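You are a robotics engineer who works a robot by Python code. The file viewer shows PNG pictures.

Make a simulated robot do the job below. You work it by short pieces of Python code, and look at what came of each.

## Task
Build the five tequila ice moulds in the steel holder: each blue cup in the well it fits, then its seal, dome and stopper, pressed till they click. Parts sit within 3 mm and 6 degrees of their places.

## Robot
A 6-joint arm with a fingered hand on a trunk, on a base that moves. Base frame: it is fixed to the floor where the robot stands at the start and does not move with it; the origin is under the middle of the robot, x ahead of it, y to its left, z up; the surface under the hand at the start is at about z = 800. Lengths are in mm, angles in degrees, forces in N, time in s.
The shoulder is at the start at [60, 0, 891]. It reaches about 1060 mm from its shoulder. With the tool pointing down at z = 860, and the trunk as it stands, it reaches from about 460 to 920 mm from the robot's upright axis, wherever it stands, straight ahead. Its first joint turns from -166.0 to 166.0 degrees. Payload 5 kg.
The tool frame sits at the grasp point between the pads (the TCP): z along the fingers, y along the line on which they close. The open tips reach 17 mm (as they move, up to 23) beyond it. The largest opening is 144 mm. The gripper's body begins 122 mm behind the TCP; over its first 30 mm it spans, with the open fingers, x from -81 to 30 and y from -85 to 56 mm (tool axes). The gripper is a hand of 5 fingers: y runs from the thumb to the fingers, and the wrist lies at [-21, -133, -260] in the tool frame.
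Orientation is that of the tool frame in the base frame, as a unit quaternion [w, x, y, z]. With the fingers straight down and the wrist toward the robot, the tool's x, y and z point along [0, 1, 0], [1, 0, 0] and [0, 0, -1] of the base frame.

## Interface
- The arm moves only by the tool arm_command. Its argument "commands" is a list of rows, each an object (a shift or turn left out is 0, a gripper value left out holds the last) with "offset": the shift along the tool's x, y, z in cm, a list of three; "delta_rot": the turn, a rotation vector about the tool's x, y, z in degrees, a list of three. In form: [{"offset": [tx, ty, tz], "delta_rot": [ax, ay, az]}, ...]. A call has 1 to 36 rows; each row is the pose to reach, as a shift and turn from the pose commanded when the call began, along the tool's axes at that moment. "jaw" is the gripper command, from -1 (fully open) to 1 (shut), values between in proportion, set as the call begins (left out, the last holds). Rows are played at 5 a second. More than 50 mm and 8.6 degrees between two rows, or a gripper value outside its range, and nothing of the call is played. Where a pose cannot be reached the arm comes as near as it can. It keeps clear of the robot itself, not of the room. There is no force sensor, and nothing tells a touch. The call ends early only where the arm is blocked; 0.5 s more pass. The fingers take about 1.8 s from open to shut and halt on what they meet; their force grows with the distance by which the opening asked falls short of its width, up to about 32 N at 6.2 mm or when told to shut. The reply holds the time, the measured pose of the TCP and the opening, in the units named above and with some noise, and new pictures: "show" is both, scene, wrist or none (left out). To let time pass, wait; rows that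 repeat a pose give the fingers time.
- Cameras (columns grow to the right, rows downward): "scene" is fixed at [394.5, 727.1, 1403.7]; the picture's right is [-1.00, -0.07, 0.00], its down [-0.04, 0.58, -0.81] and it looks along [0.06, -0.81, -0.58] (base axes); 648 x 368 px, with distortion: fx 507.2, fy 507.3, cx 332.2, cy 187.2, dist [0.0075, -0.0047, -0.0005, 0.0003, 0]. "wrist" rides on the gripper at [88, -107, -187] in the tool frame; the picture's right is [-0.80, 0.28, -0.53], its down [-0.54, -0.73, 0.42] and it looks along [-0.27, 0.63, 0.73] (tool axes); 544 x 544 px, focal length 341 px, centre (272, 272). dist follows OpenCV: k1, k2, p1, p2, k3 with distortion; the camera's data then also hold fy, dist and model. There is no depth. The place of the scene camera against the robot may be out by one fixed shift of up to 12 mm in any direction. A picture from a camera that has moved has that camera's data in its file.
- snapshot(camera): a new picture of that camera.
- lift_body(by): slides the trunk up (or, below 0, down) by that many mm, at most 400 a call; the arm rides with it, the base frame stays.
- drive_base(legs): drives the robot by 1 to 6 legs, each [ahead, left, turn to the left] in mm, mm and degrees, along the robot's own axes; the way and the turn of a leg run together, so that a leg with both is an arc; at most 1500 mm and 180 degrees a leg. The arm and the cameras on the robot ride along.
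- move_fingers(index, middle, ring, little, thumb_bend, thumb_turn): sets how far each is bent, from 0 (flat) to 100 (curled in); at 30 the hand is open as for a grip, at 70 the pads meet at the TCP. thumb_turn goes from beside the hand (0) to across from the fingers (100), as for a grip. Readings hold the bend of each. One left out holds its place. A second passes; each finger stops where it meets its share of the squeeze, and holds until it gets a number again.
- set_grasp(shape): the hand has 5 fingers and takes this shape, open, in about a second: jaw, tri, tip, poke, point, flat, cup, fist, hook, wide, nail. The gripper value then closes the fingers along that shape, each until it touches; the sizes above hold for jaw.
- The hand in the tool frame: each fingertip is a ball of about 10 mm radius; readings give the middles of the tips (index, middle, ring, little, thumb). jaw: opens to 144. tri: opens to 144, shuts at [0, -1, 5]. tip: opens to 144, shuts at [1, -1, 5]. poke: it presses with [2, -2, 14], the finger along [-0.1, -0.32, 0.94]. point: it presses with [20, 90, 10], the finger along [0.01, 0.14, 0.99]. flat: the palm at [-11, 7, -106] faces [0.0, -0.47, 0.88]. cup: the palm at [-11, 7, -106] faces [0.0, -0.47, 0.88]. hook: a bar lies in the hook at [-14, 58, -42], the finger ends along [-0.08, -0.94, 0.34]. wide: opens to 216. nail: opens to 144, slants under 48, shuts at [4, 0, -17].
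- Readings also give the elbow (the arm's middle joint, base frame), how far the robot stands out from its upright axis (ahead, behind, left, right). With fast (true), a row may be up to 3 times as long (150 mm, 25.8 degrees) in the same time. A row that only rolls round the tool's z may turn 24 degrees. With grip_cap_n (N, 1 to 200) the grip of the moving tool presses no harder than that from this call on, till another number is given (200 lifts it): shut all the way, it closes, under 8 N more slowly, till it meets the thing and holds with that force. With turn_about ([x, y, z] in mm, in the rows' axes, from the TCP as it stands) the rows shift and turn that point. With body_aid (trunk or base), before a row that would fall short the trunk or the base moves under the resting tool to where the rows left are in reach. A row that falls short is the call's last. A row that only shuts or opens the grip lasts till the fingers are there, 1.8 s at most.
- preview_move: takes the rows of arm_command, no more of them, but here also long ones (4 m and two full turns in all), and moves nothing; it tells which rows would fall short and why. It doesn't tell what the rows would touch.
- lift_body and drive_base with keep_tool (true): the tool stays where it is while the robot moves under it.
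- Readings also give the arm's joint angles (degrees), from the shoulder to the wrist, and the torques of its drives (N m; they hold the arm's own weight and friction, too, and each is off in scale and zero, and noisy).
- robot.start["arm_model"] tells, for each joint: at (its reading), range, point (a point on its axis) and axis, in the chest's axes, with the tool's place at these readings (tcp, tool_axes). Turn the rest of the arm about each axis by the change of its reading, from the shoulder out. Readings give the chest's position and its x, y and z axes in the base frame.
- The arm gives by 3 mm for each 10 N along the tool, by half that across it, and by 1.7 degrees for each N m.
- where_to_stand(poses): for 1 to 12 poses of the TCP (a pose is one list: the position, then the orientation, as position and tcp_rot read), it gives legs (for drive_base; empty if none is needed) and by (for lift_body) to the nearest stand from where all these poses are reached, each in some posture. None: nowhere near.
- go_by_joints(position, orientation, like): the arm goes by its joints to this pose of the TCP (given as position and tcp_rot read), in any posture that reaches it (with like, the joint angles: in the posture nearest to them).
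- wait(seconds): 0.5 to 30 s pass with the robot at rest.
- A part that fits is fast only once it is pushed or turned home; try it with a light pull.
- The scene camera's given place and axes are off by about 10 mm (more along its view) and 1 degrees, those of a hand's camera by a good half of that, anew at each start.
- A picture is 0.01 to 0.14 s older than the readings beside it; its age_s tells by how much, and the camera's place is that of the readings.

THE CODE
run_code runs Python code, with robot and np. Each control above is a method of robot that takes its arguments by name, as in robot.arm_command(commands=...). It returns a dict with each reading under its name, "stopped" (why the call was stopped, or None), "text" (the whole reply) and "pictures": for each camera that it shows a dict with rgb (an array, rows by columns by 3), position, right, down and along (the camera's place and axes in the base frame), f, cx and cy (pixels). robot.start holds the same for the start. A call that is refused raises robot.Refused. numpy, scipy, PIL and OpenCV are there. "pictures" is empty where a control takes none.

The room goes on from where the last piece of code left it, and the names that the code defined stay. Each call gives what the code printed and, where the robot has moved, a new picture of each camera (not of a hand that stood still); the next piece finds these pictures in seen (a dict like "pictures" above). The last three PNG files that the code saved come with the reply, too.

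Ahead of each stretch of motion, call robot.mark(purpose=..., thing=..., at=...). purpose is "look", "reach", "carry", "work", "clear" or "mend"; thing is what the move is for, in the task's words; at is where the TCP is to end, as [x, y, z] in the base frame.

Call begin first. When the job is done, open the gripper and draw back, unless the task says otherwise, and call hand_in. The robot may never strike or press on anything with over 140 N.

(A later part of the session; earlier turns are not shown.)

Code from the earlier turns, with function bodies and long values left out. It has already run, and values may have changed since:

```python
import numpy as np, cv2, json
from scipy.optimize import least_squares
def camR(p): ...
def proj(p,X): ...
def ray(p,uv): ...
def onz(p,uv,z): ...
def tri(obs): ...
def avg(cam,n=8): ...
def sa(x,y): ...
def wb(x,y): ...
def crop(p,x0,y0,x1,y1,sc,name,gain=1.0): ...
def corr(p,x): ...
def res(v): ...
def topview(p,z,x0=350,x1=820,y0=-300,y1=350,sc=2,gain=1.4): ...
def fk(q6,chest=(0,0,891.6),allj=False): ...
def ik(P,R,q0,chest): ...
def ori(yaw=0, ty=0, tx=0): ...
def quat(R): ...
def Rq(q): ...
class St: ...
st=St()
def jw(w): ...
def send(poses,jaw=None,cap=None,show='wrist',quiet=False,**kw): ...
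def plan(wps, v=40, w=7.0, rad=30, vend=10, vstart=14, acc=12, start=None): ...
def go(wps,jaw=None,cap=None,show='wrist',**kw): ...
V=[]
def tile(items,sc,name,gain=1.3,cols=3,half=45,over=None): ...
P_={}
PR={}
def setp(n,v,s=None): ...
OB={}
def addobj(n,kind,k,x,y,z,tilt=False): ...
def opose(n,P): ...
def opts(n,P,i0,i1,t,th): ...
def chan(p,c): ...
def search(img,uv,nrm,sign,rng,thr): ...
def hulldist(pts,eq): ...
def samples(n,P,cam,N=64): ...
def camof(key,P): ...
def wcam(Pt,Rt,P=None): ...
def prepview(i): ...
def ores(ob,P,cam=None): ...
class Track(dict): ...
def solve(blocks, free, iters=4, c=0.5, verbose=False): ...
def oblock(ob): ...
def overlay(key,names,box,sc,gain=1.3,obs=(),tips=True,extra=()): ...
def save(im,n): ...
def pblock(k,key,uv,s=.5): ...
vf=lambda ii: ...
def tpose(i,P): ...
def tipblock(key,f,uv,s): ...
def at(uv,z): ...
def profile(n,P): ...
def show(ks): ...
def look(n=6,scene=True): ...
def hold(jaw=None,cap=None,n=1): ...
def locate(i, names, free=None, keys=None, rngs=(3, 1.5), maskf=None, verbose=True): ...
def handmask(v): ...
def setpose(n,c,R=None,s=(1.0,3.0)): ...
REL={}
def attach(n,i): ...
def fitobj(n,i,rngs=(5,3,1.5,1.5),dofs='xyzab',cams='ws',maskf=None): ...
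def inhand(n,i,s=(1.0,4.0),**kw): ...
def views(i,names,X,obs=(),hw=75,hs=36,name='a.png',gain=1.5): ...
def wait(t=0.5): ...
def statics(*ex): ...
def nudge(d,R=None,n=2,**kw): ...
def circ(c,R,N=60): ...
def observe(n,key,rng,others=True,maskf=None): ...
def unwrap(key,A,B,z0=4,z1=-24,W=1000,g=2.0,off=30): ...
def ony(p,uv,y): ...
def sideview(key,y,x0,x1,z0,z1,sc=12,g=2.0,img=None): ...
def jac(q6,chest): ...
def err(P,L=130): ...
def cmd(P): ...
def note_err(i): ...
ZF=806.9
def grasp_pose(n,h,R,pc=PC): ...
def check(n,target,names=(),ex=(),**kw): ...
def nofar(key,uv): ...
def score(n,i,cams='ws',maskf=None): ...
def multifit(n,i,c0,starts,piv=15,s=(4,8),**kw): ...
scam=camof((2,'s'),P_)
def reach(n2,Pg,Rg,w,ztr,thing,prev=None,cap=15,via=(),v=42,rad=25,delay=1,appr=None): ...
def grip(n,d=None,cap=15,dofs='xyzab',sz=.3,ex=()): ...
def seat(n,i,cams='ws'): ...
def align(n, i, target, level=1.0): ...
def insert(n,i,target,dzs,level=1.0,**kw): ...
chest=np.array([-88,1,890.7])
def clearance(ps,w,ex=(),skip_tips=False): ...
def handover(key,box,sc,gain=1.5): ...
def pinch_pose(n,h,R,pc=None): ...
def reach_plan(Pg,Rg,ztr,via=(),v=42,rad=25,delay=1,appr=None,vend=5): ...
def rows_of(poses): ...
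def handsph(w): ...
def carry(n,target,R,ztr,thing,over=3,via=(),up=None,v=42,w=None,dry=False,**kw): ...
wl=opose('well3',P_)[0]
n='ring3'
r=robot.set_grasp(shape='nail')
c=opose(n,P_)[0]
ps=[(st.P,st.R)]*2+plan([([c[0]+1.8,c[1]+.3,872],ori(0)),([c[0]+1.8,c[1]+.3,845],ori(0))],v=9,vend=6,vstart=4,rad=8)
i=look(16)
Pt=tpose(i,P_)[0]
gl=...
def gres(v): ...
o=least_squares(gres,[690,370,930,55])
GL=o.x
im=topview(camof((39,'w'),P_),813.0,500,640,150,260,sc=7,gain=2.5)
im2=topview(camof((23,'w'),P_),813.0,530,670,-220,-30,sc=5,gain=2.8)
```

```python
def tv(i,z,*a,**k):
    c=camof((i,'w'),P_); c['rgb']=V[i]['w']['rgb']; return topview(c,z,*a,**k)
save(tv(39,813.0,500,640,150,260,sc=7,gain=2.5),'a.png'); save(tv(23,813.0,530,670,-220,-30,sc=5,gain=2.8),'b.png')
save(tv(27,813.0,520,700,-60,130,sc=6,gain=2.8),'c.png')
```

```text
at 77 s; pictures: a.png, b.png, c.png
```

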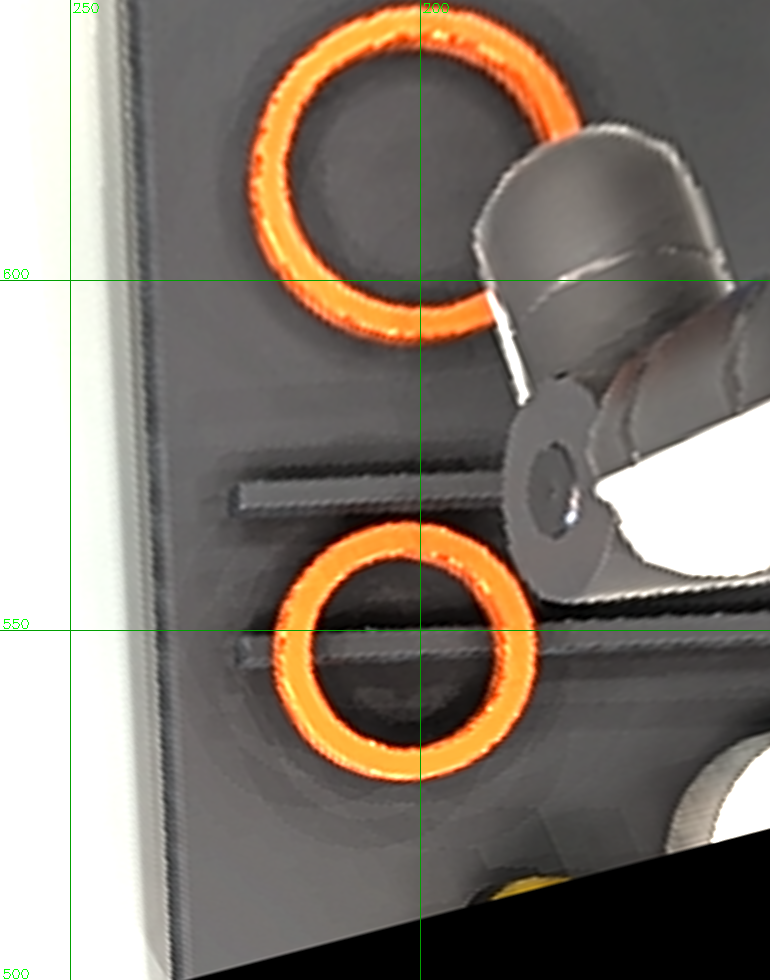

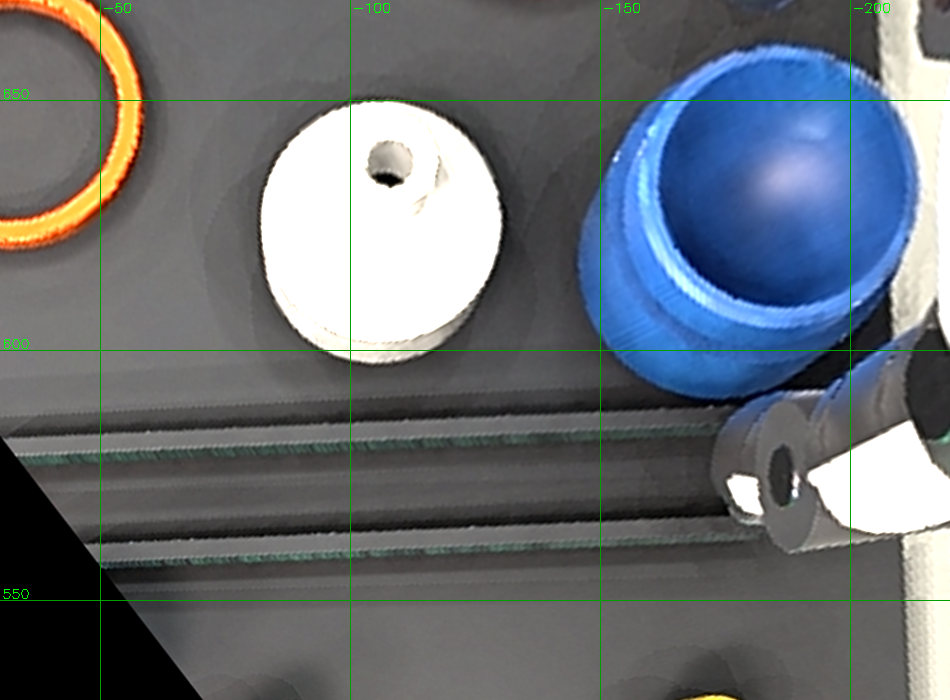

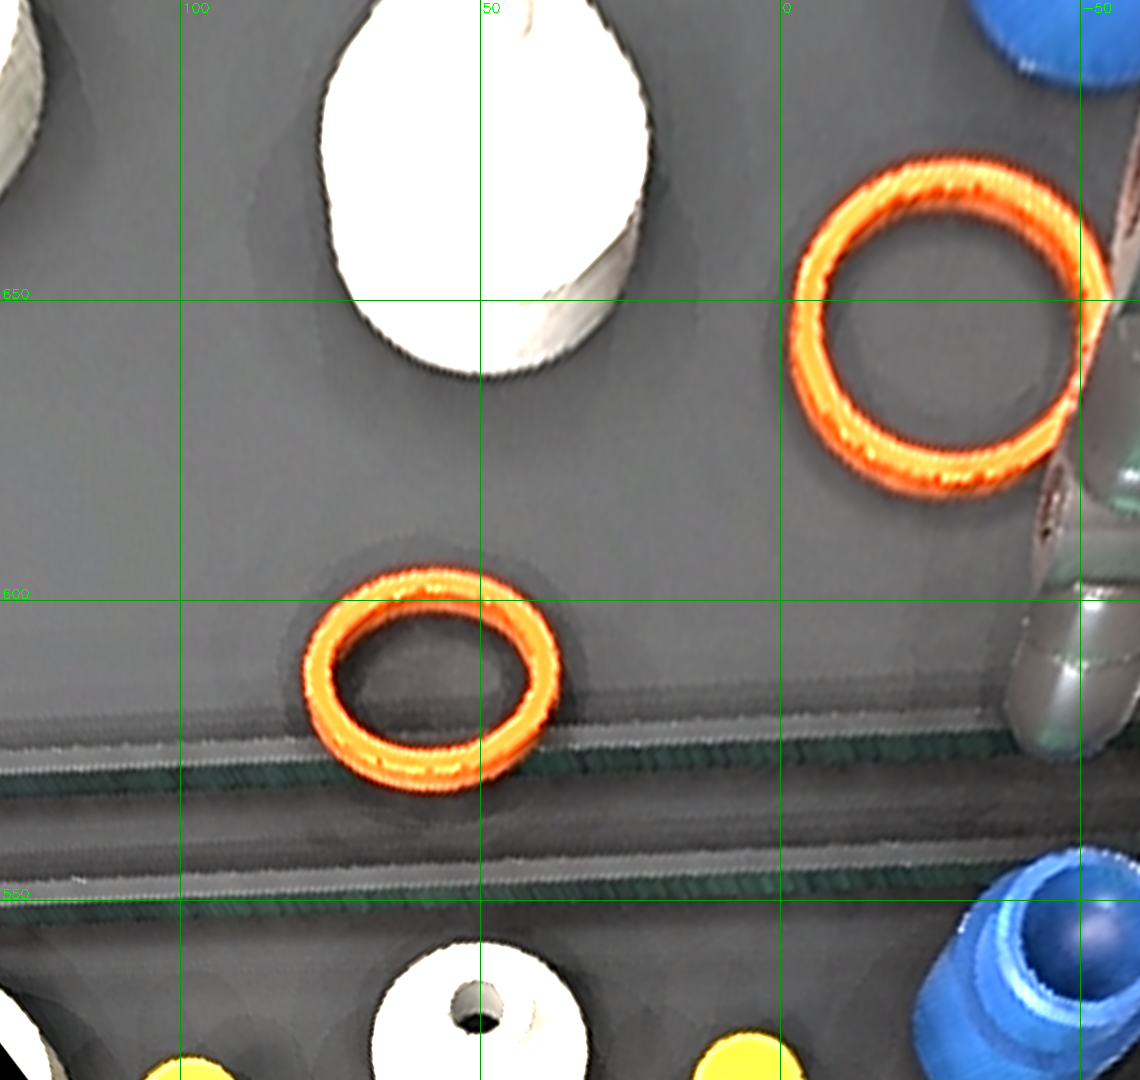

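```python
_hs_tip=handsph
st.shape='nail'
def handsph(w):
    S=_hs_tip(w)
    if st.shape=='nail' and w<50:
        h=w/2+10
        S[0]=(1,h-.6,-15,11);S[1]=(1.5,h+14,-17,10);S[2]=(2,h+28,-19,10);S[3]=(3,h+35,-33,9);S[4]=(5,h*.75+49,-48,11);S[5]=(10,h*.4+50,-75,12)
        S[9]=(1.6,-h-.8,-15.5,12);S[10]=(1.6,-h-15,-20,11);S[11]=(2,-h-29,-23,13);S[12]=(5,-h*.7-40,-58,15)
    return S
def clearance(ps,w,ex=(),top=6):
    S=handsph(w); out={}
    for k,(P,R) in enumerate(ps):
        C=P+S[:,:3]@R.T; r=S[:,3]
        ds={'wall':(750+(272-C[:,1])*.048-C[:,0])-r,'side':C[:,1]-(-299-(777-C[:,0])*.048)-r}
        ds['glass']=np.hypot(np.maximum(np.hypot(C[:,0]-GL[0],C[:,1]-GL[1])-66,0),np.maximum(C[:,2]-940,0))-r
        for nm,x0 in(('ribA',548.3),('ribB',570.2)):
            dx=np.maximum(abs(C[:,0]-(x0+(200-C[:,1])*.0447))-2,0); dy=np.maximum(abs(C[:,1]-5)-221,0)
            ds[nm]=np.sqrt(dx**2+dy**2+np.maximum(C[:,2]-813.1,0)**2)-r
        u=(C[:,0]-423.46)*.9896+(C[:,1]+12.09)*.1437; v=-(C[:,0]-423.46)*.1437+(C[:,1]+12.09)*.9896
        ds['holder']=np.sqrt(np.maximum(abs(u)-38,0)**2+np.maximum(abs(v)-182,0)**2+np.maximum(C[:,2]-816.7,0)**2)-r
        for m in OB:
            if m in ex or OB[m]['kind']=='well': continue
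            pr=np.array(profile(m,P_)[0]); c=opose(m,P_)[0]; rho=np.hypot(C[:,0]-c[0],C[:,1]-c[1]); z=C[:,2]-c[2]
            ds[m]=np.min([np.hypot(np.maximum(rho-a,0),np.maximum(z-b,0)) for a,b in pr],0)-r
        for m,v in ds.items():
            if m not in out or v.min()<out[m][0]: out[m]=(round(float(v.min()),1),k,int(v.argmin()))
    return {m:v for m,v in sorted(out.items(),key=lambda x:x[1][0])[:top]}
save(handover((39,'s'),(130,110,320,310),6,2.0),'a.png')
for m in('ring3','ring4','ring5','ring1','ring2'):
    c=opose(m,P_)[0]; w=min(2*P_['rR'+m[-1]]-6,47.5)
    for yaw in (-100,-90,-75,-60,-45,-30,0,30,60,90):
        Rg=ori(yaw); Pg=c+[0,0,-2]-Rg@[1.3,-.8,0]
        print(m,yaw,clearance([(Pg,Rg)],w,[m],3),round(ik(Pg,Rg,np.array([0,30,80,-55 if yaw<-10 else 10,60,-yaw]),chest)[1]))
```

```text
ring3 -100 {'wall': (0.8, 0, 15), 'ribB': (15.3, 0, 21), 'ribA': (21.8, 0, 21)} 0
ring3 -90 {'ribB': (15.7, 0, 21), 'wall': (17.9, 0, 15), 'ribA': (24.4, 0, 23)} 0
ring3 -75 {'ribB': (19.9, 0, 21), 'dome5': (25.1, 0, 2), 'ribA': (26.7, 0, 23)} 0
ring3 -60 {'dome5': (10.2, 0, 2), 'ribB': (18.2, 0, 10), 'ring1': (30.3, 0, 9)} 0
ring3 -45 {'dome5': (-1.5, 0, 2), 'ribB': (7.5, 0, 11), 'ring1': (18.7, 0, 11)} 0
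ring3 -30 {'dome5': (-4.5, 0, 2), 'ribB': (0.5, 0, 11), 'ring1': (4.8, 0, 11)} 0
ring3 0 {'ring1': (-2.8, 0, 11), 'ribB': (-0.7, 0, 10), 'ribA': (2.7, 0, 11)} 0
ring3 30 {'dome5': (-1.4, 0, 23), 'ribB': (0.6, 0, 10), 'ribA': (6.7, 0, 11)} 0
ring3 60 {'ribB': (5.6, 0, 11), 'dome5': (18.9, 0, 23), 'ribA': (24.3, 0, 11)} 0
ring3 90 {'ribB': (31.1, 0, 11), 'dome5': (34.7, 0, 24), 'ring1': (47.2, 0, 0)} 0
ring4 -100 {'wall': (-21.9, 0, 15), 'dome4': (-10.8, 0, 11), 'dome3': (-6.6, 0, 2)} 0
ring4 -90 {'dome4': (-6.8, 0, 11), 'wall': (-4.8, 0, 15), 'dome3': (-0.3, 0, 2)} 0
ring4 -75 {'dome4': (4.7, 0, 11), 'dome3': (4.7, 0, 21), 'ring2': (24.8, 0, 11)} 0
ring4 -60 {'dome3': (1.6, 0, 23), 'ring2': (17.2, 0, 11), 'dome4': (19.4, 0, 11)} 0
ring4 -45 {'dome3': (-0.8, 0, 23), 'ribB': (17.6, 0, 11), 'ring2': (17.7, 0, 11)} 0
ring4 -30 {'ribB': (8.6, 0, 11), 'dome3': (10.4, 0, 23), 'ring2': (26.2, 0, 11)} 0
ring4 0 {'ribB': (2.0, 0, 11), 'ribA': (18.8, 0, 11), 'dome3': (25.8, 0, 24)} 0
ring4 30 {'ribB': (6.0, 0, 11), 'dome3': (17.5, 0, 11), 'dome4': (22.3, 0, 2)} 0
ring4 60 {'dome3': (-7.8, 0, 11), 'dome4': (-4.5, 0, 2), 'ribB': (24.3, 0, 11)} 0
ring4 90 {'dome4': (-4.4, 0, 2), 'dome3': (-1.2, 0, 11), 'wall': (28.7, 0, 25)} 0
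ring5 -100 {'wall': (-73.2, 0, 15), 'dome3': (27.4, 0, 24), 'ring4': (46.0, 0, 11)} 0
ring5 -90 {'wall': (-56.1, 0, 15), 'dome3': (33.4, 0, 24), 'ring4': (37.3, 0, 11)} 0
ring5 -75 {'wall': (-25.2, 0, 15), 'ring4': (27.9, 0, 11), 'dome3': (38.6, 0, 11)} 0
ring5 -60 {'wall': (10.2, 0, 15), 'dome3': (22.8, 0, 11), 'ring4': (25.1, 0, 11)} 0
ring5 -45 {'wall': (-2.3, 0, 4), 'dome3': (8.4, 0, 11), 'ring4': (29.7, 0, 11)} 0
ring5 -30 {'wall': (-14.3, 0, 4), 'dome3': (-0.8, 0, 11), 'ring4': (40.3, 0, 11)} 0
ring5 0 {'wall': (-24.3, 0, 4), 'dome3': (5.6, 0, 11), 'ribB': (47.0, 0, 11)} 0
ring5 30 {'wall': (-14.2, 0, 4), 'side': (18.1, 0, 17), 'dome3': (34.9, 0, 11)} 0
ring5 60 {'wall': (-25.0, 0, 25), 'side': (-24.9, 0, 17), 'dome3': (56.2, 0, 9)} 0
ring5 90 {'side': (-34.7, 0, 17), 'wall': (-22.6, 0, 25), 'ring4': (37.6, 0, 2)} 41
ring1 -100 {'dome2': (1.2, 0, 2), 'ribA': (1.7, 0, 9), 'ribB': (8.7, 0, 9)} 0
ring1 -90 {'ribA': (1.6, 0, 9), 'dome2': (6.9, 0, 21), 'ribB': (12.2, 0, 9)} 0
ring1 -75 {'dome2': (1.4, 0, 21), 'ribA': (2.1, 0, 0), 'ribB': (9.3, 0, 2)} 0
ring1 -60 {'ribA': (4.1, 0, 0), 'dome2': (4.8, 0, 21), 'ribB': (5.3, 0, 1)} 0
ring1 -45 {'ribB': (2.8, 0, 0), 'ribA': (7.5, 0, 0), 'dome2': (10.5, 0, 23)} 0
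ring1 -30 {'ribB': (2.0, 0, 0), 'ribA': (10.7, 0, 0), 'ring3': (13.1, 0, 2)} 0
ring1 0 {'stop1': (1.7, 0, 10), 'ribB': (2.0, 0, 0), 'ring3': (11.0, 0, 1)} 0
ring1 30 {'stop1': (-5.1, 0, 10), 'ribB': (2.0, 0, 0), 'ribA': (11.9, 0, 0)} 0
ring1 60 {'dome2': (-4.1, 0, 11), 'ribB': (4.1, 0, 0), 'ribA': (5.5, 0, 0)} 0
ring1 90 {'ribA': (1.5, 0, 9), 'dome2': (6.2, 0, 11), 'ribB': (12.9, 0, 0)} 0
ring2 -100 {'ribB': (-0.1, 0, 0), 'dome1': (12.1, 0, 23), 'ribA': (13.9, 0, 2)} 0
ring2 -90 {'ribB': (1.8, 0, 0), 'dome1': (17.5, 0, 22), 'stop3': (19.1, 0, 23)} 0
ring2 -75 {'ribB': (-0.5, 0, 9), 'ribA': (13.7, 0, 11), 'dome1': (19.9, 0, 22)} 0
ring2 -60 {'ribB': (-0.9, 0, 9), 'ribA': (6.4, 0, 11), 'ring4': (22.6, 0, 2)} 0
ring2 -45 {'ribB': (0.6, 0, 9), 'ribA': (4.4, 0, 9), 'stop2': (17.7, 0, 11)} 0
ring2 -30 {'ribA': (1.3, 0, 9), 'ribB': (3.3, 0, 9), 'dome4': (7.7, 0, 2)} 0
ring2 0 {'dome1': (-9.4, 0, 11), 'ribA': (-0.5, 0, 9), 'dome4': (-0.5, 0, 2)} 0
ring2 30 {'ribA': (0.5, 0, 9), 'dome1': (2.6, 0, 11), 'ribB': (4.4, 0, 9)} 0
ring2 60 {'ribB': (-0.6, 0, 9), 'dome4': (3.0, 0, 23), 'ribA': (5.6, 0, 11)} 0
ring2 90 {'ribB': (1.2, 0, 9), 'ribA': (19.1, 0, 9), 'dome4': (23.3, 0, 24)} 0
at 77 s; pictures: a.png
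```

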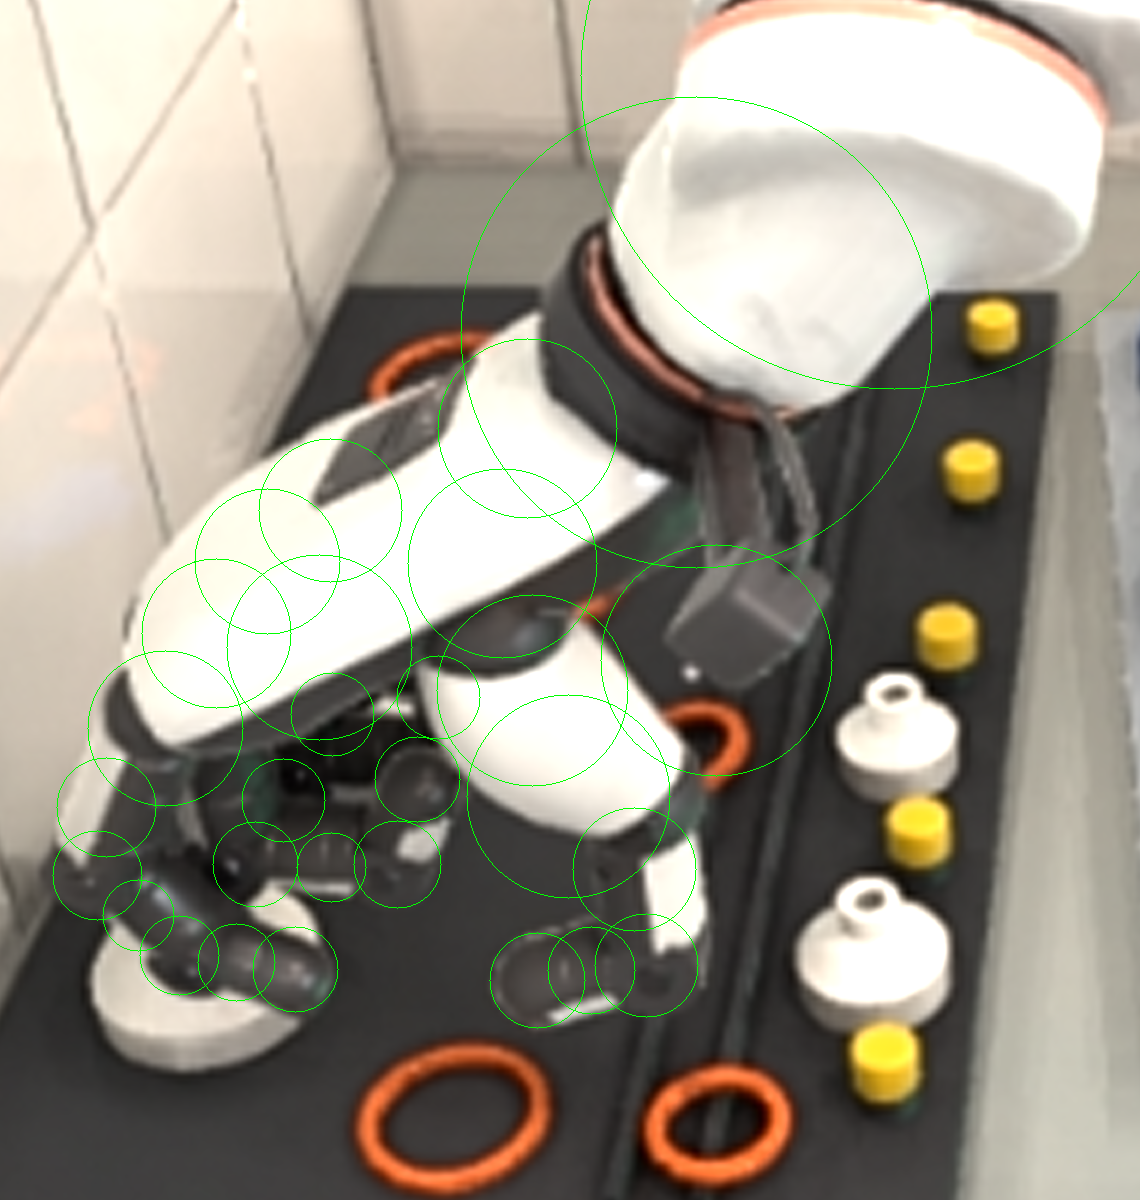

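```python
n='ring3'; c=opose(n,P_)[0]; Rg=ori(-65); NP=np.array([1.3,-.8,0])
Pg=np.r_[c[:2],812]-Rg@NP-[0.1,-0.6,-0.6]
ps=plan([(np.r_[Pg[:2],842],ori(-55)),(Pg,Rg)],v=30,w=7.5,vend=5,vstart=14,rad=12)
print(len(ps),clearance(ps,42,[n]))
send(ps)
i=look(12); locate(i,statics()); print(st.last['fingertips'])
Pt,Rt=tpose(i,P_); print('ring in tool',Rt.T@(c-Pt))
views(i,[n],c,hw=85,hs=45,gain=2)
```

```text
11 {'dome5': (18.3, 4, 2), 'ribB': (24.9, 10, 9), 'ring1': (34.5, 10, 9), 'ribA': (38.8, 10, 23), 'dome2': (44.4, 10, 23), 'glass': (48.1, 10, 15)}
t 79.1 cmd [616.66 197.53 812.6 ] meas-cmd [-1.66  0.07  0.1 ] rot [ 0.02 -0.11  0.18] w 41.4 stop None 
   tips [1.0, 30.1, -16.1] [1.6, -31.5, -18.2] q [-28.4, 36.1, 0.0, 70.5, -66.0, 93.9, 74.8] tq [-2.79, -31.12, 0.55, -16.87, -2.42, -0.32, -0.33] chest 890.7
view 40 tcp [616.98 196.63 811.82] -cmd [ 0.32 -0.9  -0.78] rot [ 0.14 -0.2   0.11] ['cup3', 'dome5', 'dome4', 'ring3', 'ring4', 'ring5', 'stop1'] med 0.17
[[1.0, 30.1, -16.1], [-12.1, -5.4, -67.8], [-35.3, -9.6, -78.9], [-51.1, -10.9, -87.5], [1.6, -31.5, -18.2]]
ring in tool [ 1.2  -1.16  6.39]
at 79 s; pictures: scene, wrist, a.png
```

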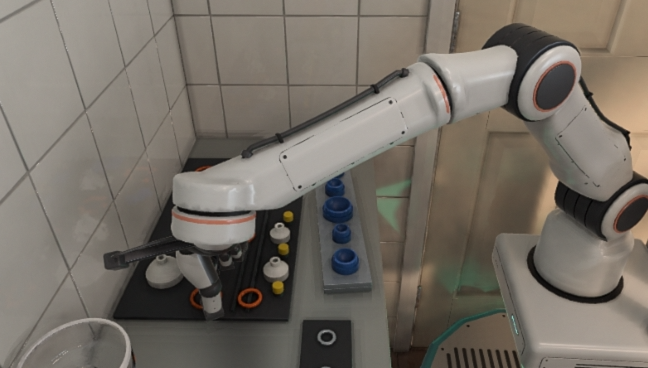

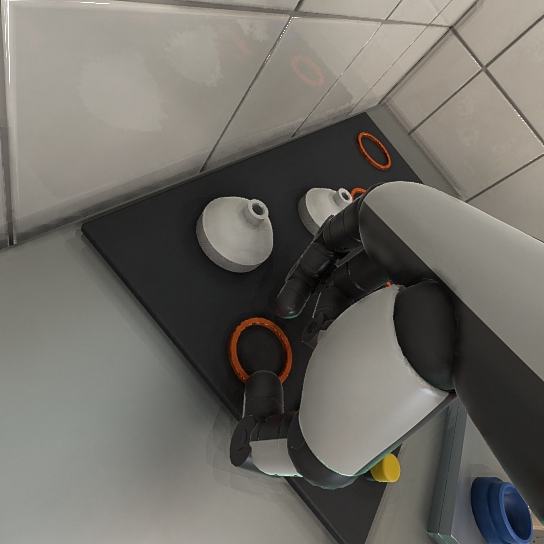

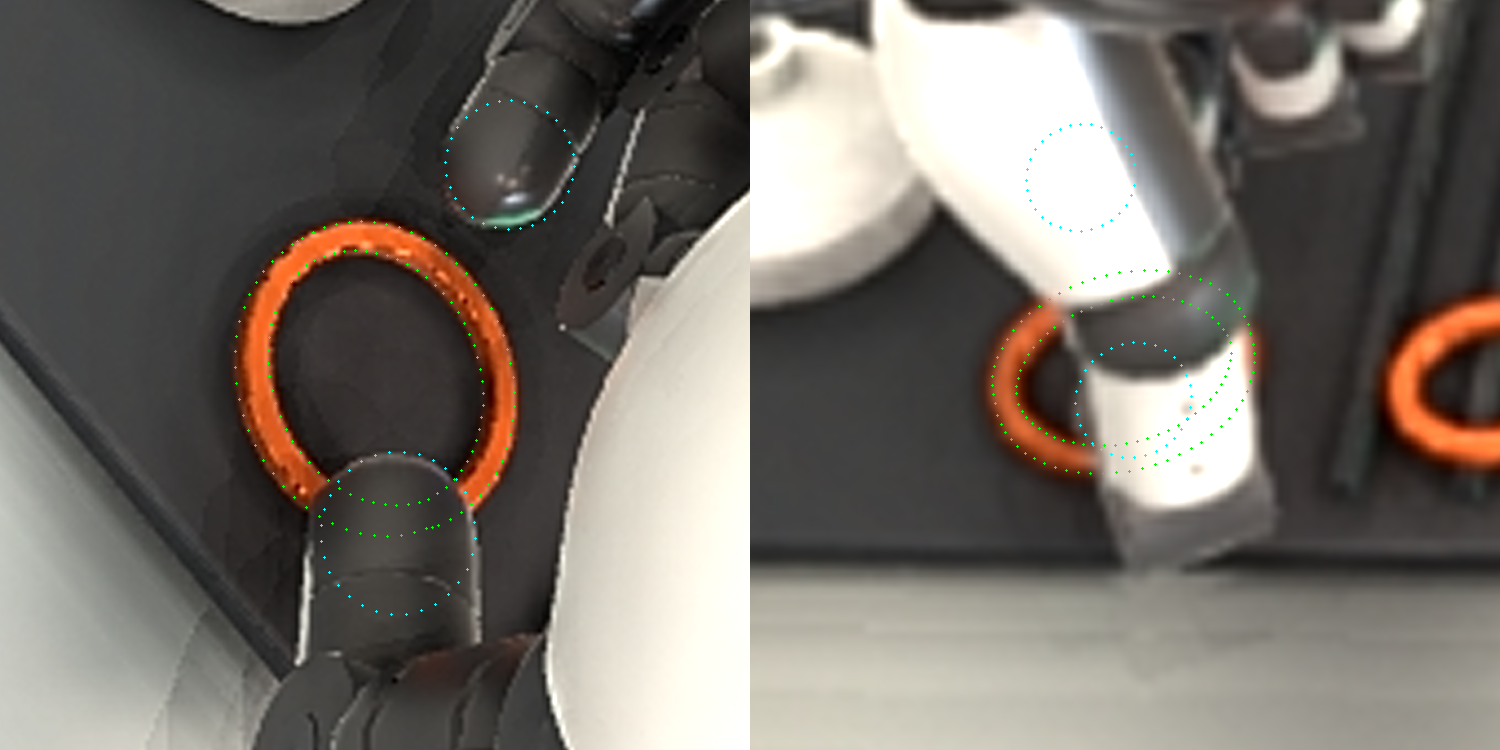

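```python
P0=st.P.copy(); send([(P0+[0,0,-z],st.R) for z in (4,7,9.3)])
i=look(12); locate(i,statics(n)); print(st.last['fingertips'])
c,R=opose(n,P_); setpose(n,c,R,(1.5,2)); PR[n+'.z']=(c[2],.5); ob=fitobj(n,i,rngs=(3,1.5),cams='w')
views(i,[n],c,ob,hw=85,hs=45,gain=2)
```

```text
t 80.0 cmd [616.66 197.53 803.3 ] meas-cmd [-1.66 -0.53 -0.9 ] rot [ 0.02 -0.11  0.18] w 41.6 stop None 
   tips [1.0, 30.1, -16.1] [1.6, -31.5, -18.2] q [-28.5, 36.5, 0.0, 71.2, -65.7, 92.8, 75.8] tq [-1.41, -31.64, 1.42, -15.71, -2.22, -0.27, -0.22] chest 890.7
view 41 tcp [616.9  196.9  802.54] -cmd [ 0.23 -0.62 -0.76] rot [ 0.08 -0.13  0.26] ['cup3', 'dome5', 'dome4', 'dome3', 'dome2', 'ring4', 'ring5', 'stop1'] med 0.16
[[1.0, 30.1, -16.1], [-12.1, -5.4, -67.8], [-35.3, -9.6, -78.9], [-51.1, -10.9, -87.5], [1.6, -31.5, -18.2]]
ring3 at [617.3  197.78 805.42] tilt [ 0.08 -0.35] sd [0.1  0.36 0.48 0.46 0.88] [('w', 58, 0.13)]
at 80 s; pictures: scene, wrist, a.png
```

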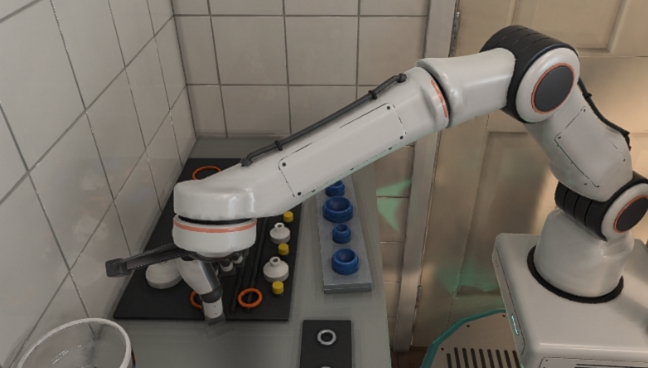

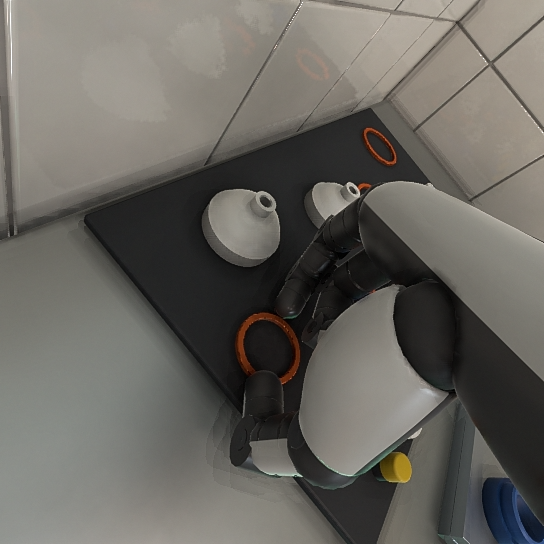

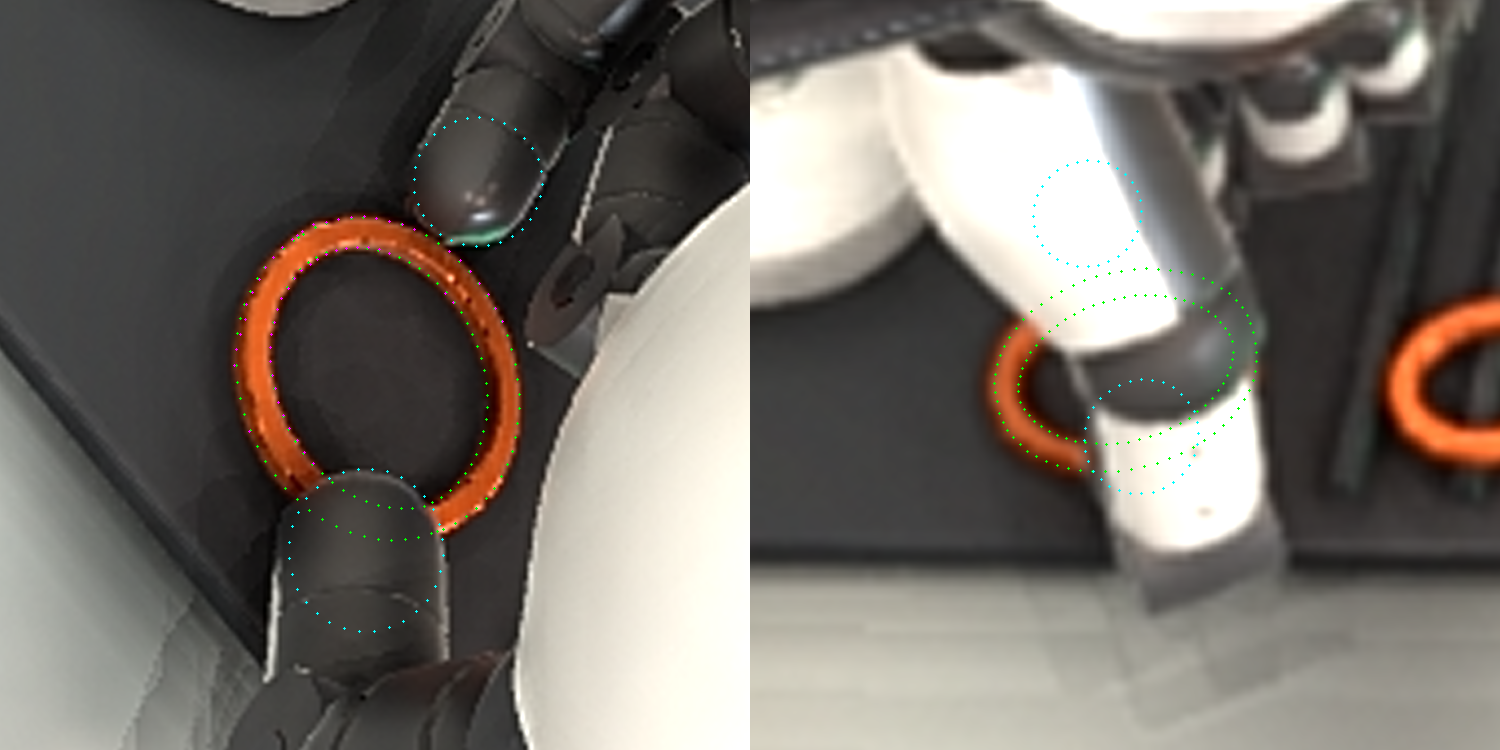

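```python
_hm_tip=handmask
def handmask(v):
    r=v['r'] or robot.start
    if r['fingertips'][4][2]>-8: return _hm_tip(v)
    if '_hm2' in v: return v['_hm2']
    m=np.zeros((544,544),np.uint8); w=r['width']; s=(41-w)*.25
    cv2.fillPoly(m,[np.array([(544,236),(400,176),(372,180),(310,240),(318,330),(303-s,370),(297-s,410),(286,440),(296,480),(340,492),(455,402),(544,530)],np.int32)],1)
    cam=wcam(np.zeros(3),np.eye(3)); t=np.array(r['fingertips'][4]); u=proj(cam,t)[0]; rad=341*11/((t-cam['position'])@cam['along']); th=np.arange(16)*np.pi/8
    pts=np.vstack([u+rad*np.c_[np.cos(th),np.sin(th)],[[u[0]+22,u[1]+25],[u[0]-36,u[1]+55],[u[0]-20,u[1]+88],[u[0]+40,u[1]+88]]])
    cv2.fillConvexPoly(m,cv2.convexHull(pts.astype(np.int32)),1)
    v['_hm2']=m; return m
send([(st.P+[0,0,-2.5],st.R)])
i=look(12); locate(i,statics(n)); ob=fitobj(n,i,rngs=(3,1.5),cams='w')
views(i,[n],c,ob,hw=85,hs=45,gain=2)
```

```text
t 80.5 cmd [616.66 197.53 800.8 ] meas-cmd [-0.26  0.37  2.6 ] rot [-0.06 -0.25  0.29] w 41.7 stop None 
   tips [1.0, 30.1, -16.1] [1.6, -31.5, -18.2] q [-28.4, 36.5, 0.0, 71.3, -65.7, 92.5, 76.0] tq [-2.09, -28.59, 0.13, -15.41, -1.97, -0.05, -0.28] chest 890.7
view 42 tcp [617.42 196.48 801.98] -cmd [ 0.76 -1.04  1.18] rot [ 0.06 -0.25  0.28] ['cup3', 'dome5', 'dome4', 'dome3', 'dome2', 'ring4', 'ring5', 'stop1'] med 0.15
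ring3 at [617.61 197.47 805.74] tilt [-0.1 -0.3] sd [0.09 0.32 0.41 0.44 0.64] [('w', 79, 0.13)]
at 81 s; pictures: scene, wrist, a.png
```

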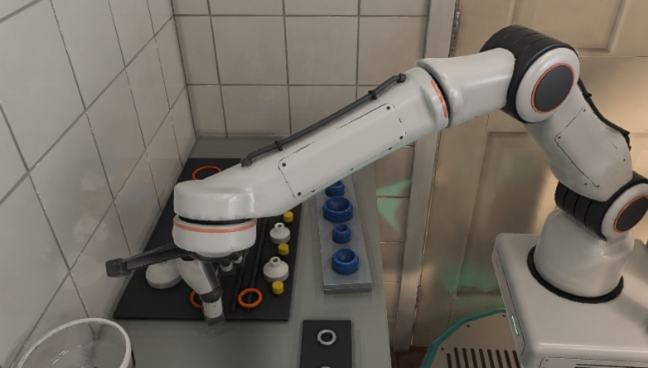

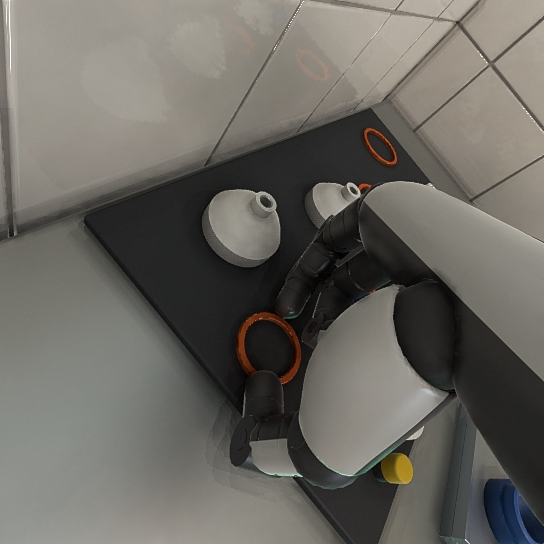

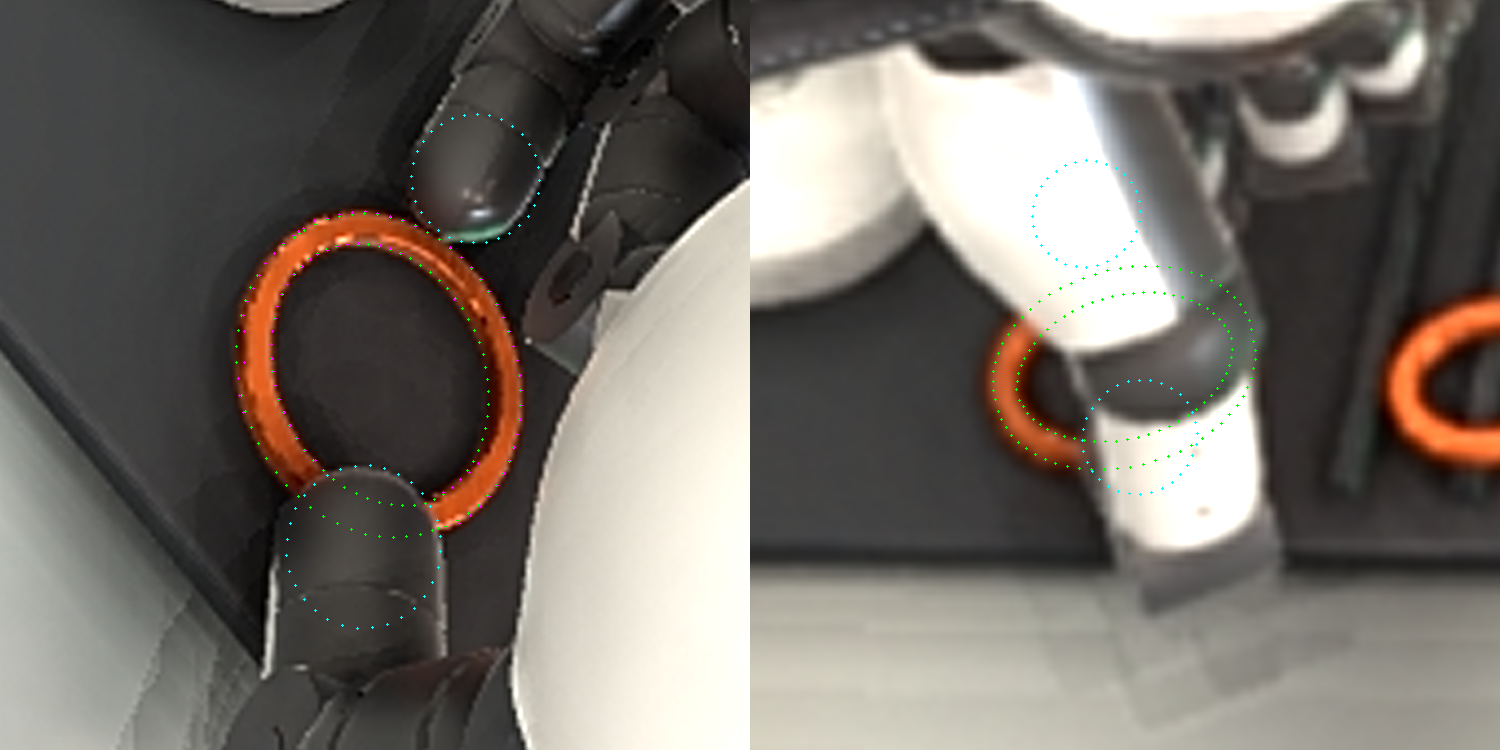

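```python
hold(jaw=1,cap=5)
i=look(12); locate(i,statics(n)); setpose(n,c,None,(2,4)); ob=fitobj(n,i,rngs=(5,3,1.5),cams='w'); attach(n,i); print(REL[n][0])
views(i,[n],c,ob,hw=60,hs=45,gain=2)
```

```text
t 81.6 cmd [616.66 197.53 800.8 ] meas-cmd [ 0.34 -0.23  2.2 ] rot [ 0.05 -0.22  0.29] w 39.4 stop None 
   tips [3.9, 29.1, -15.2] [1.6, -31.5, -18.2] q [-28.5, 36.6, 0.0, 71.2, -65.7, 92.6, 76.0] tq [-1.57, -28.76, 0.79, -14.82, -1.76, -0.15, -0.31] chest 890.7
view 43 tcp [617.59 197.18 801.75] -cmd [ 0.93 -0.35  0.95] rot [ 0.07 -0.26  0.3 ] ['cup3', 'dome5', 'dome4', 'dome3', 'dome2', 'ring4', 'ring5', 'stop1'] med 0.17
ring3 at [617.59 198.37 806.03] tilt [ 0.17 -0.66] sd [0.12 0.53 0.7  0.5  0.73] [('w', 79, 0.12)]
[ 0.53 -1.07 -4.27]
at 82 s; pictures: scene, wrist, a.png
```

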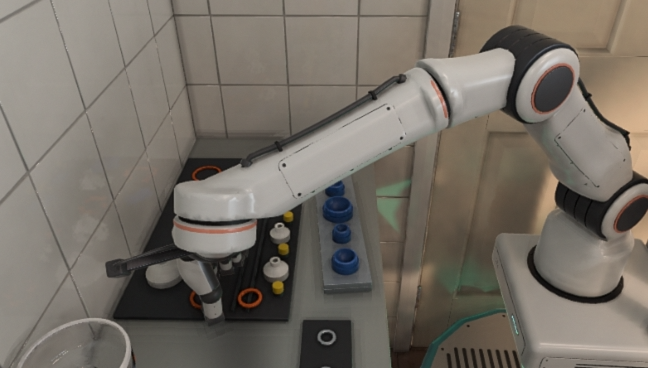

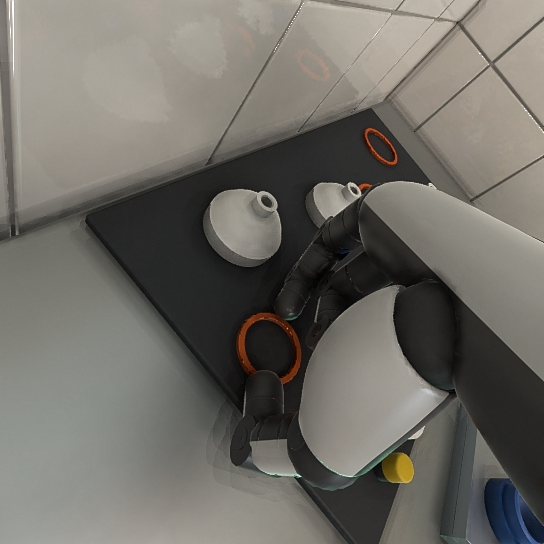

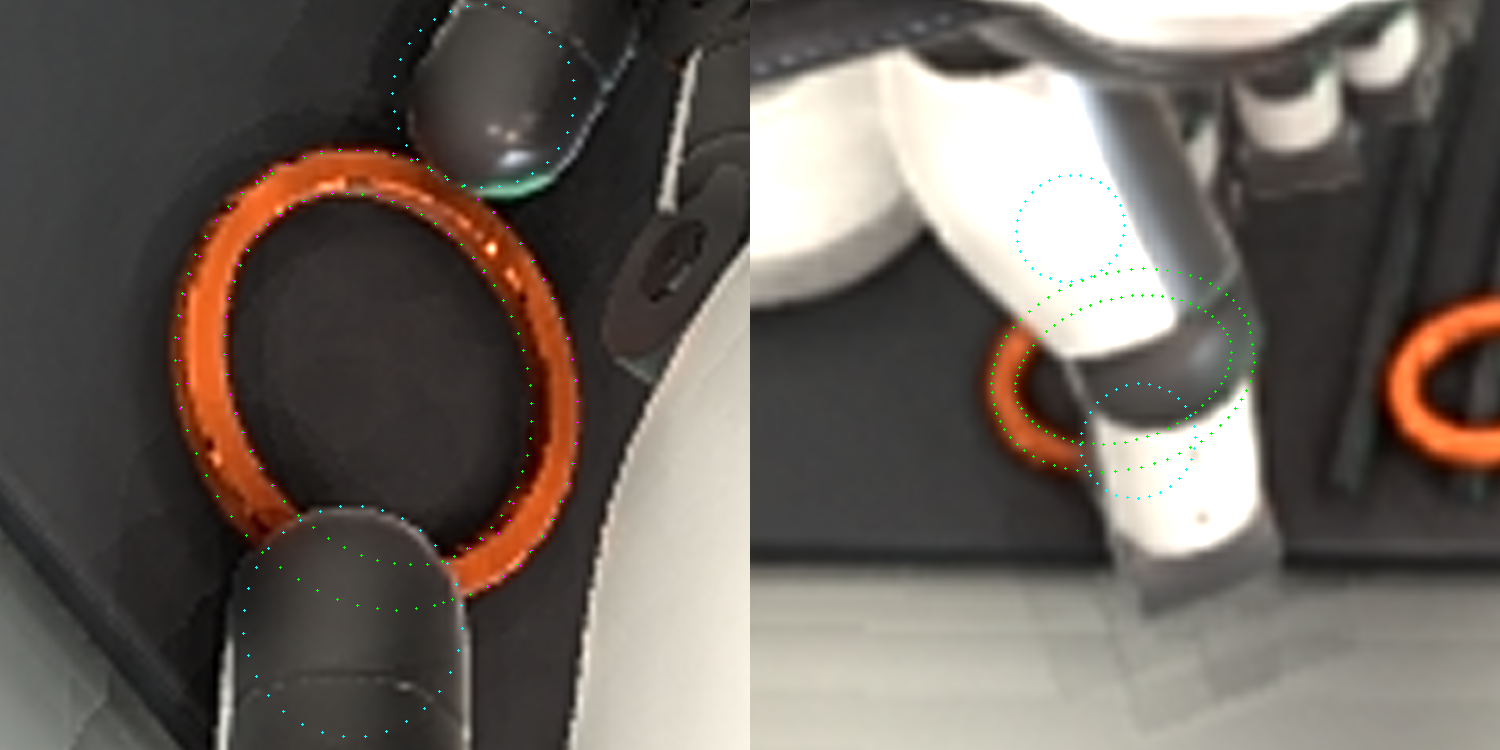

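```python
robot.mark(purpose='carry',thing='seal',at=[404.,124.,826.])
P0=st.P.copy(); send([(P0+[0,0,z],st.R) for z in (2,5,11)])
i=look(12); locate(i,statics(n)); ob=inhand(n,i,s=(3,5),cams='w',rngs=(7,4,2,1.5))
views(i,[n],c,ob,hw=60,hs=45,gain=2)
```

```text
t 82.7 cmd [616.66 197.53 811.8 ] meas-cmd [ 0.14  0.97 -0.2 ] rot [ 0.14 -0.09  0.07] w 39.3 stop None 
   tips [3.9, 29.1, -15.2] [1.6, -31.5, -18.2] q [-28.5, 36.3, 0.0, 70.4, -66.0, 93.9, 74.7] tq [-2.09, -31.27, 0.66, -16.77, -2.44, -0.25, -0.24] chest 890.6
view 44 tcp [617.36 197.57 811.06] -cmd [ 0.7   0.04 -0.74] rot [ 0.12 -0.16  0.28] ['cup3', 'dome5', 'dome4', 'ring4', 'ring5', 'stop1'] med 0.16
ring3 at [617.71 199.17 815.6 ] tilt [-0.24  1.07] sd [0.12 0.5  0.68 0.47 0.66] [('w', 92, 0.11)]
   rel [ 1.02 -1.3  -4.53] change [ 0.49 -0.23 -0.26]
at 83 s; pictures: scene, wrist, a.png
```

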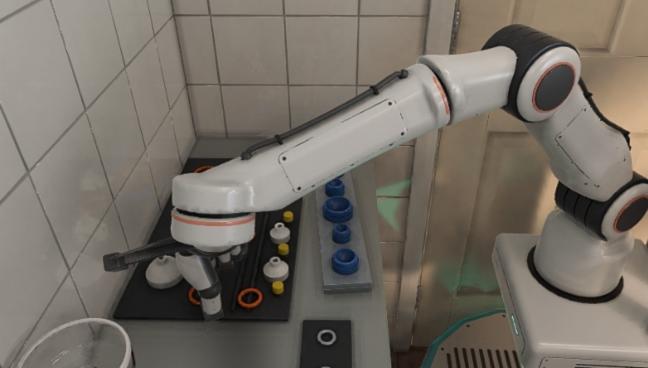

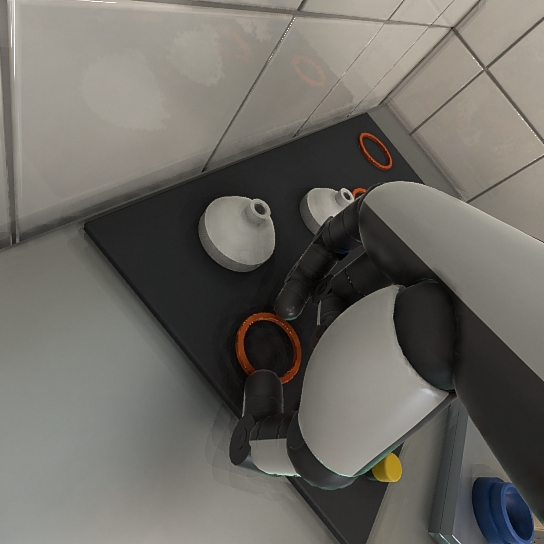

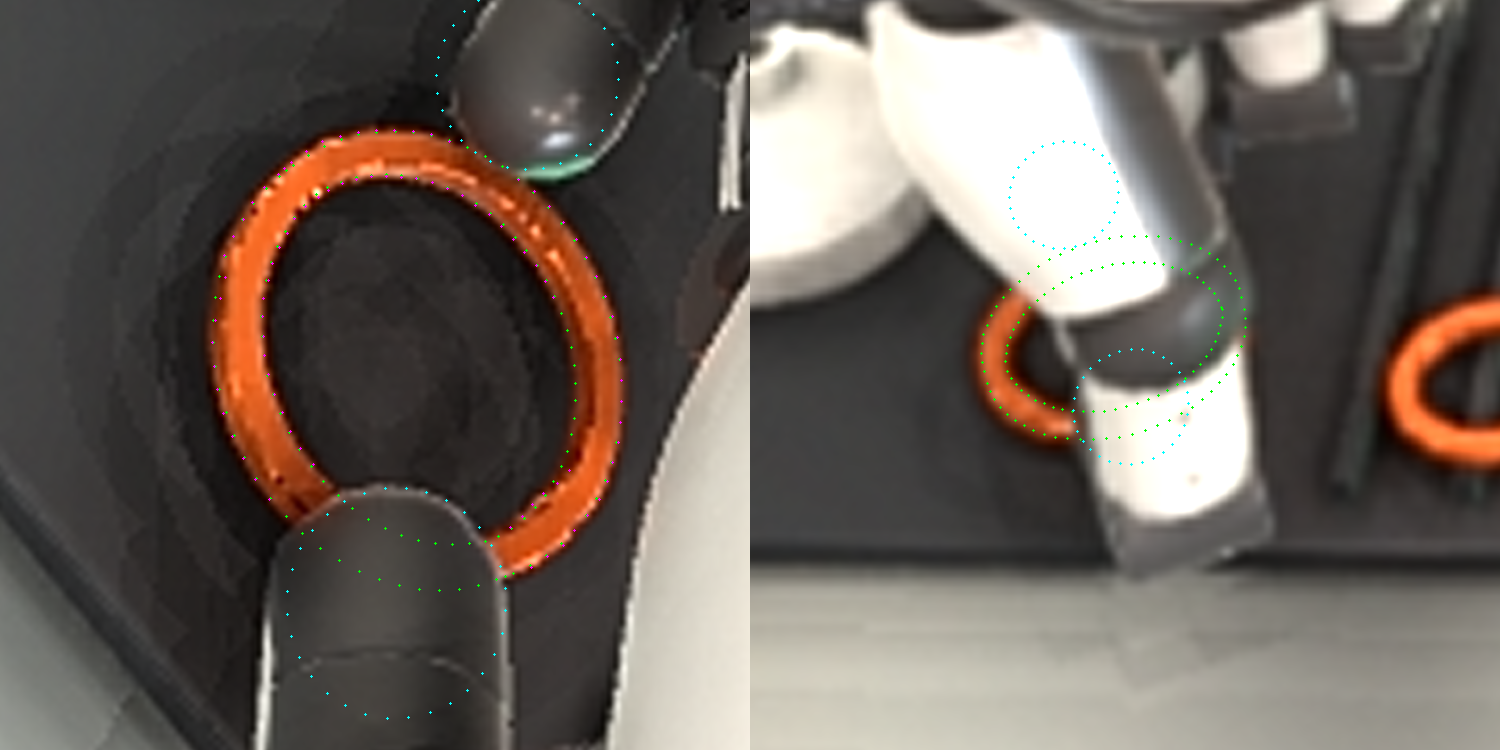

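```python
def notnear(i,ch,thr,px=(2,1)):
    ms={}
    for c,p in zip('ws',px):
        m=(chan(V[i][c],ch)>thr).astype(np.uint8); ms[c]=cv2.dilate(m,np.ones((2*p+1,2*p+1),np.uint8))
    def f(key,uv):
        m=ms[key[1]]; return m[np.clip(np.round(uv[:,1]).astype(int),0,m.shape[0]-1),np.clip(np.round(uv[:,0]).astype(int),0,m.shape[1]-1)]==0
    return f
def cuptop(k): return opose('cup%s'%k,P_)[0]+[0,0,30.65]
def refit_cup(k,i,ch='ring',thr=40):
    m='cup%s'%k; c=opose(m,P_)[0]; setpose(m,c,None,(.3,.01)); PR[m+'.z']=(ZF+.35,.1)
    f=notnear(i,ch,thr); return fitobj(m,i,rngs=(2,1.5),maskf=lambda key,uv:f(key,uv)&nofar_(m,key,uv))
def nofar_(m,key,uv):
    if key[1]=='w': return np.ones(len(uv),bool)
    c=proj(camof(key,P_),opose(m,P_)[0]+[0,0,30])[0]; return uv[:,1]>c[1]-1
for k in '12345': print(k,opose('cup'+k,P_)[0],opose('well'+k,P_)[0]); P_['cup%s.z'%k]=ZF+.35
tg=cuptop(3)
carry(n,tg,ori(0),862,'seal',over=3,rad=22,v=34)
i=look(12); locate(i,statics(n,'cup3')); note_err(i); ob=inhand(n,i,s=(1.5,4)); ob+=refit_cup(3,i); tg=cuptop(3); print('to target',tg-opose(n,P_)[0])
views(i,[n,'cup3'],tg,ob,hw=60,hs=30,gain=1.6)
```

```text
1 [413.36  55.92 807.46] [413.56  56.25 816.73]
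2 [433.56 -80.66 807.22] [433.46 -80.54 816.73]
3 [403.88 124.44 807.34] [403.54 124.66 816.73]
4 [ 443.21 -149.07  807.21] [ 443.37 -148.85  816.73]
5 [423.99 -11.94 807.7 ] [423.46 -12.09 816.73]
15 {'cup3': (4.7, 14, 9), 'dome5': (22.7, 0, 2), 'holder': (23.1, 14, 9), 'ribB': (28.5, 0, 9), 'dome2': (30.9, 8, 0), 'cup1': (35.5, 14, 23)}
t 86.8 cmd [406.97 124.7  836.28] meas-cmd [-0.27  0.2   1.32] rot [-0.08  0.24 -0.08] w 39.3 stop None 
   tips [3.9, 29.1, -15.2] [1.6, -31.5, -18.2] q [-18.8, -17.1, 0.0, 132.9, -31.5, 35.7, 25.5] tq [-1.23, -10.3, 0.68, -18.12, -0.71, -1.29, -0.26] chest 891.6
view 45 tcp [406.27 124.26 835.61] -cmd [-0.7  -0.44 -0.67] rot [-0.03  0.1  -0.09] ['cup5', 'cup2', 'dome5', 'dome4', 'dome2', 'ring1', 'stop1'] med 0.16
ring3 at [405.33 125.2  839.47] tilt [-3.29  0.07] sd [0.16 0.14 0.27 0.38 0.45] [('w', 108, 0.14), ('s', 61, 0.13)]
   rel [ 0.93 -0.95 -3.86] change [-0.09  0.35  0.67]
cup3 at [404.12 124.93 807.24] tilt [-0.  0.] sd [0.11 0.12 0.1  0.01 0.01] [('w', 57, 0.24)]
to target [-1.2  -0.26 -1.58]
at 87 s; pictures: scene, wrist, a.png
```

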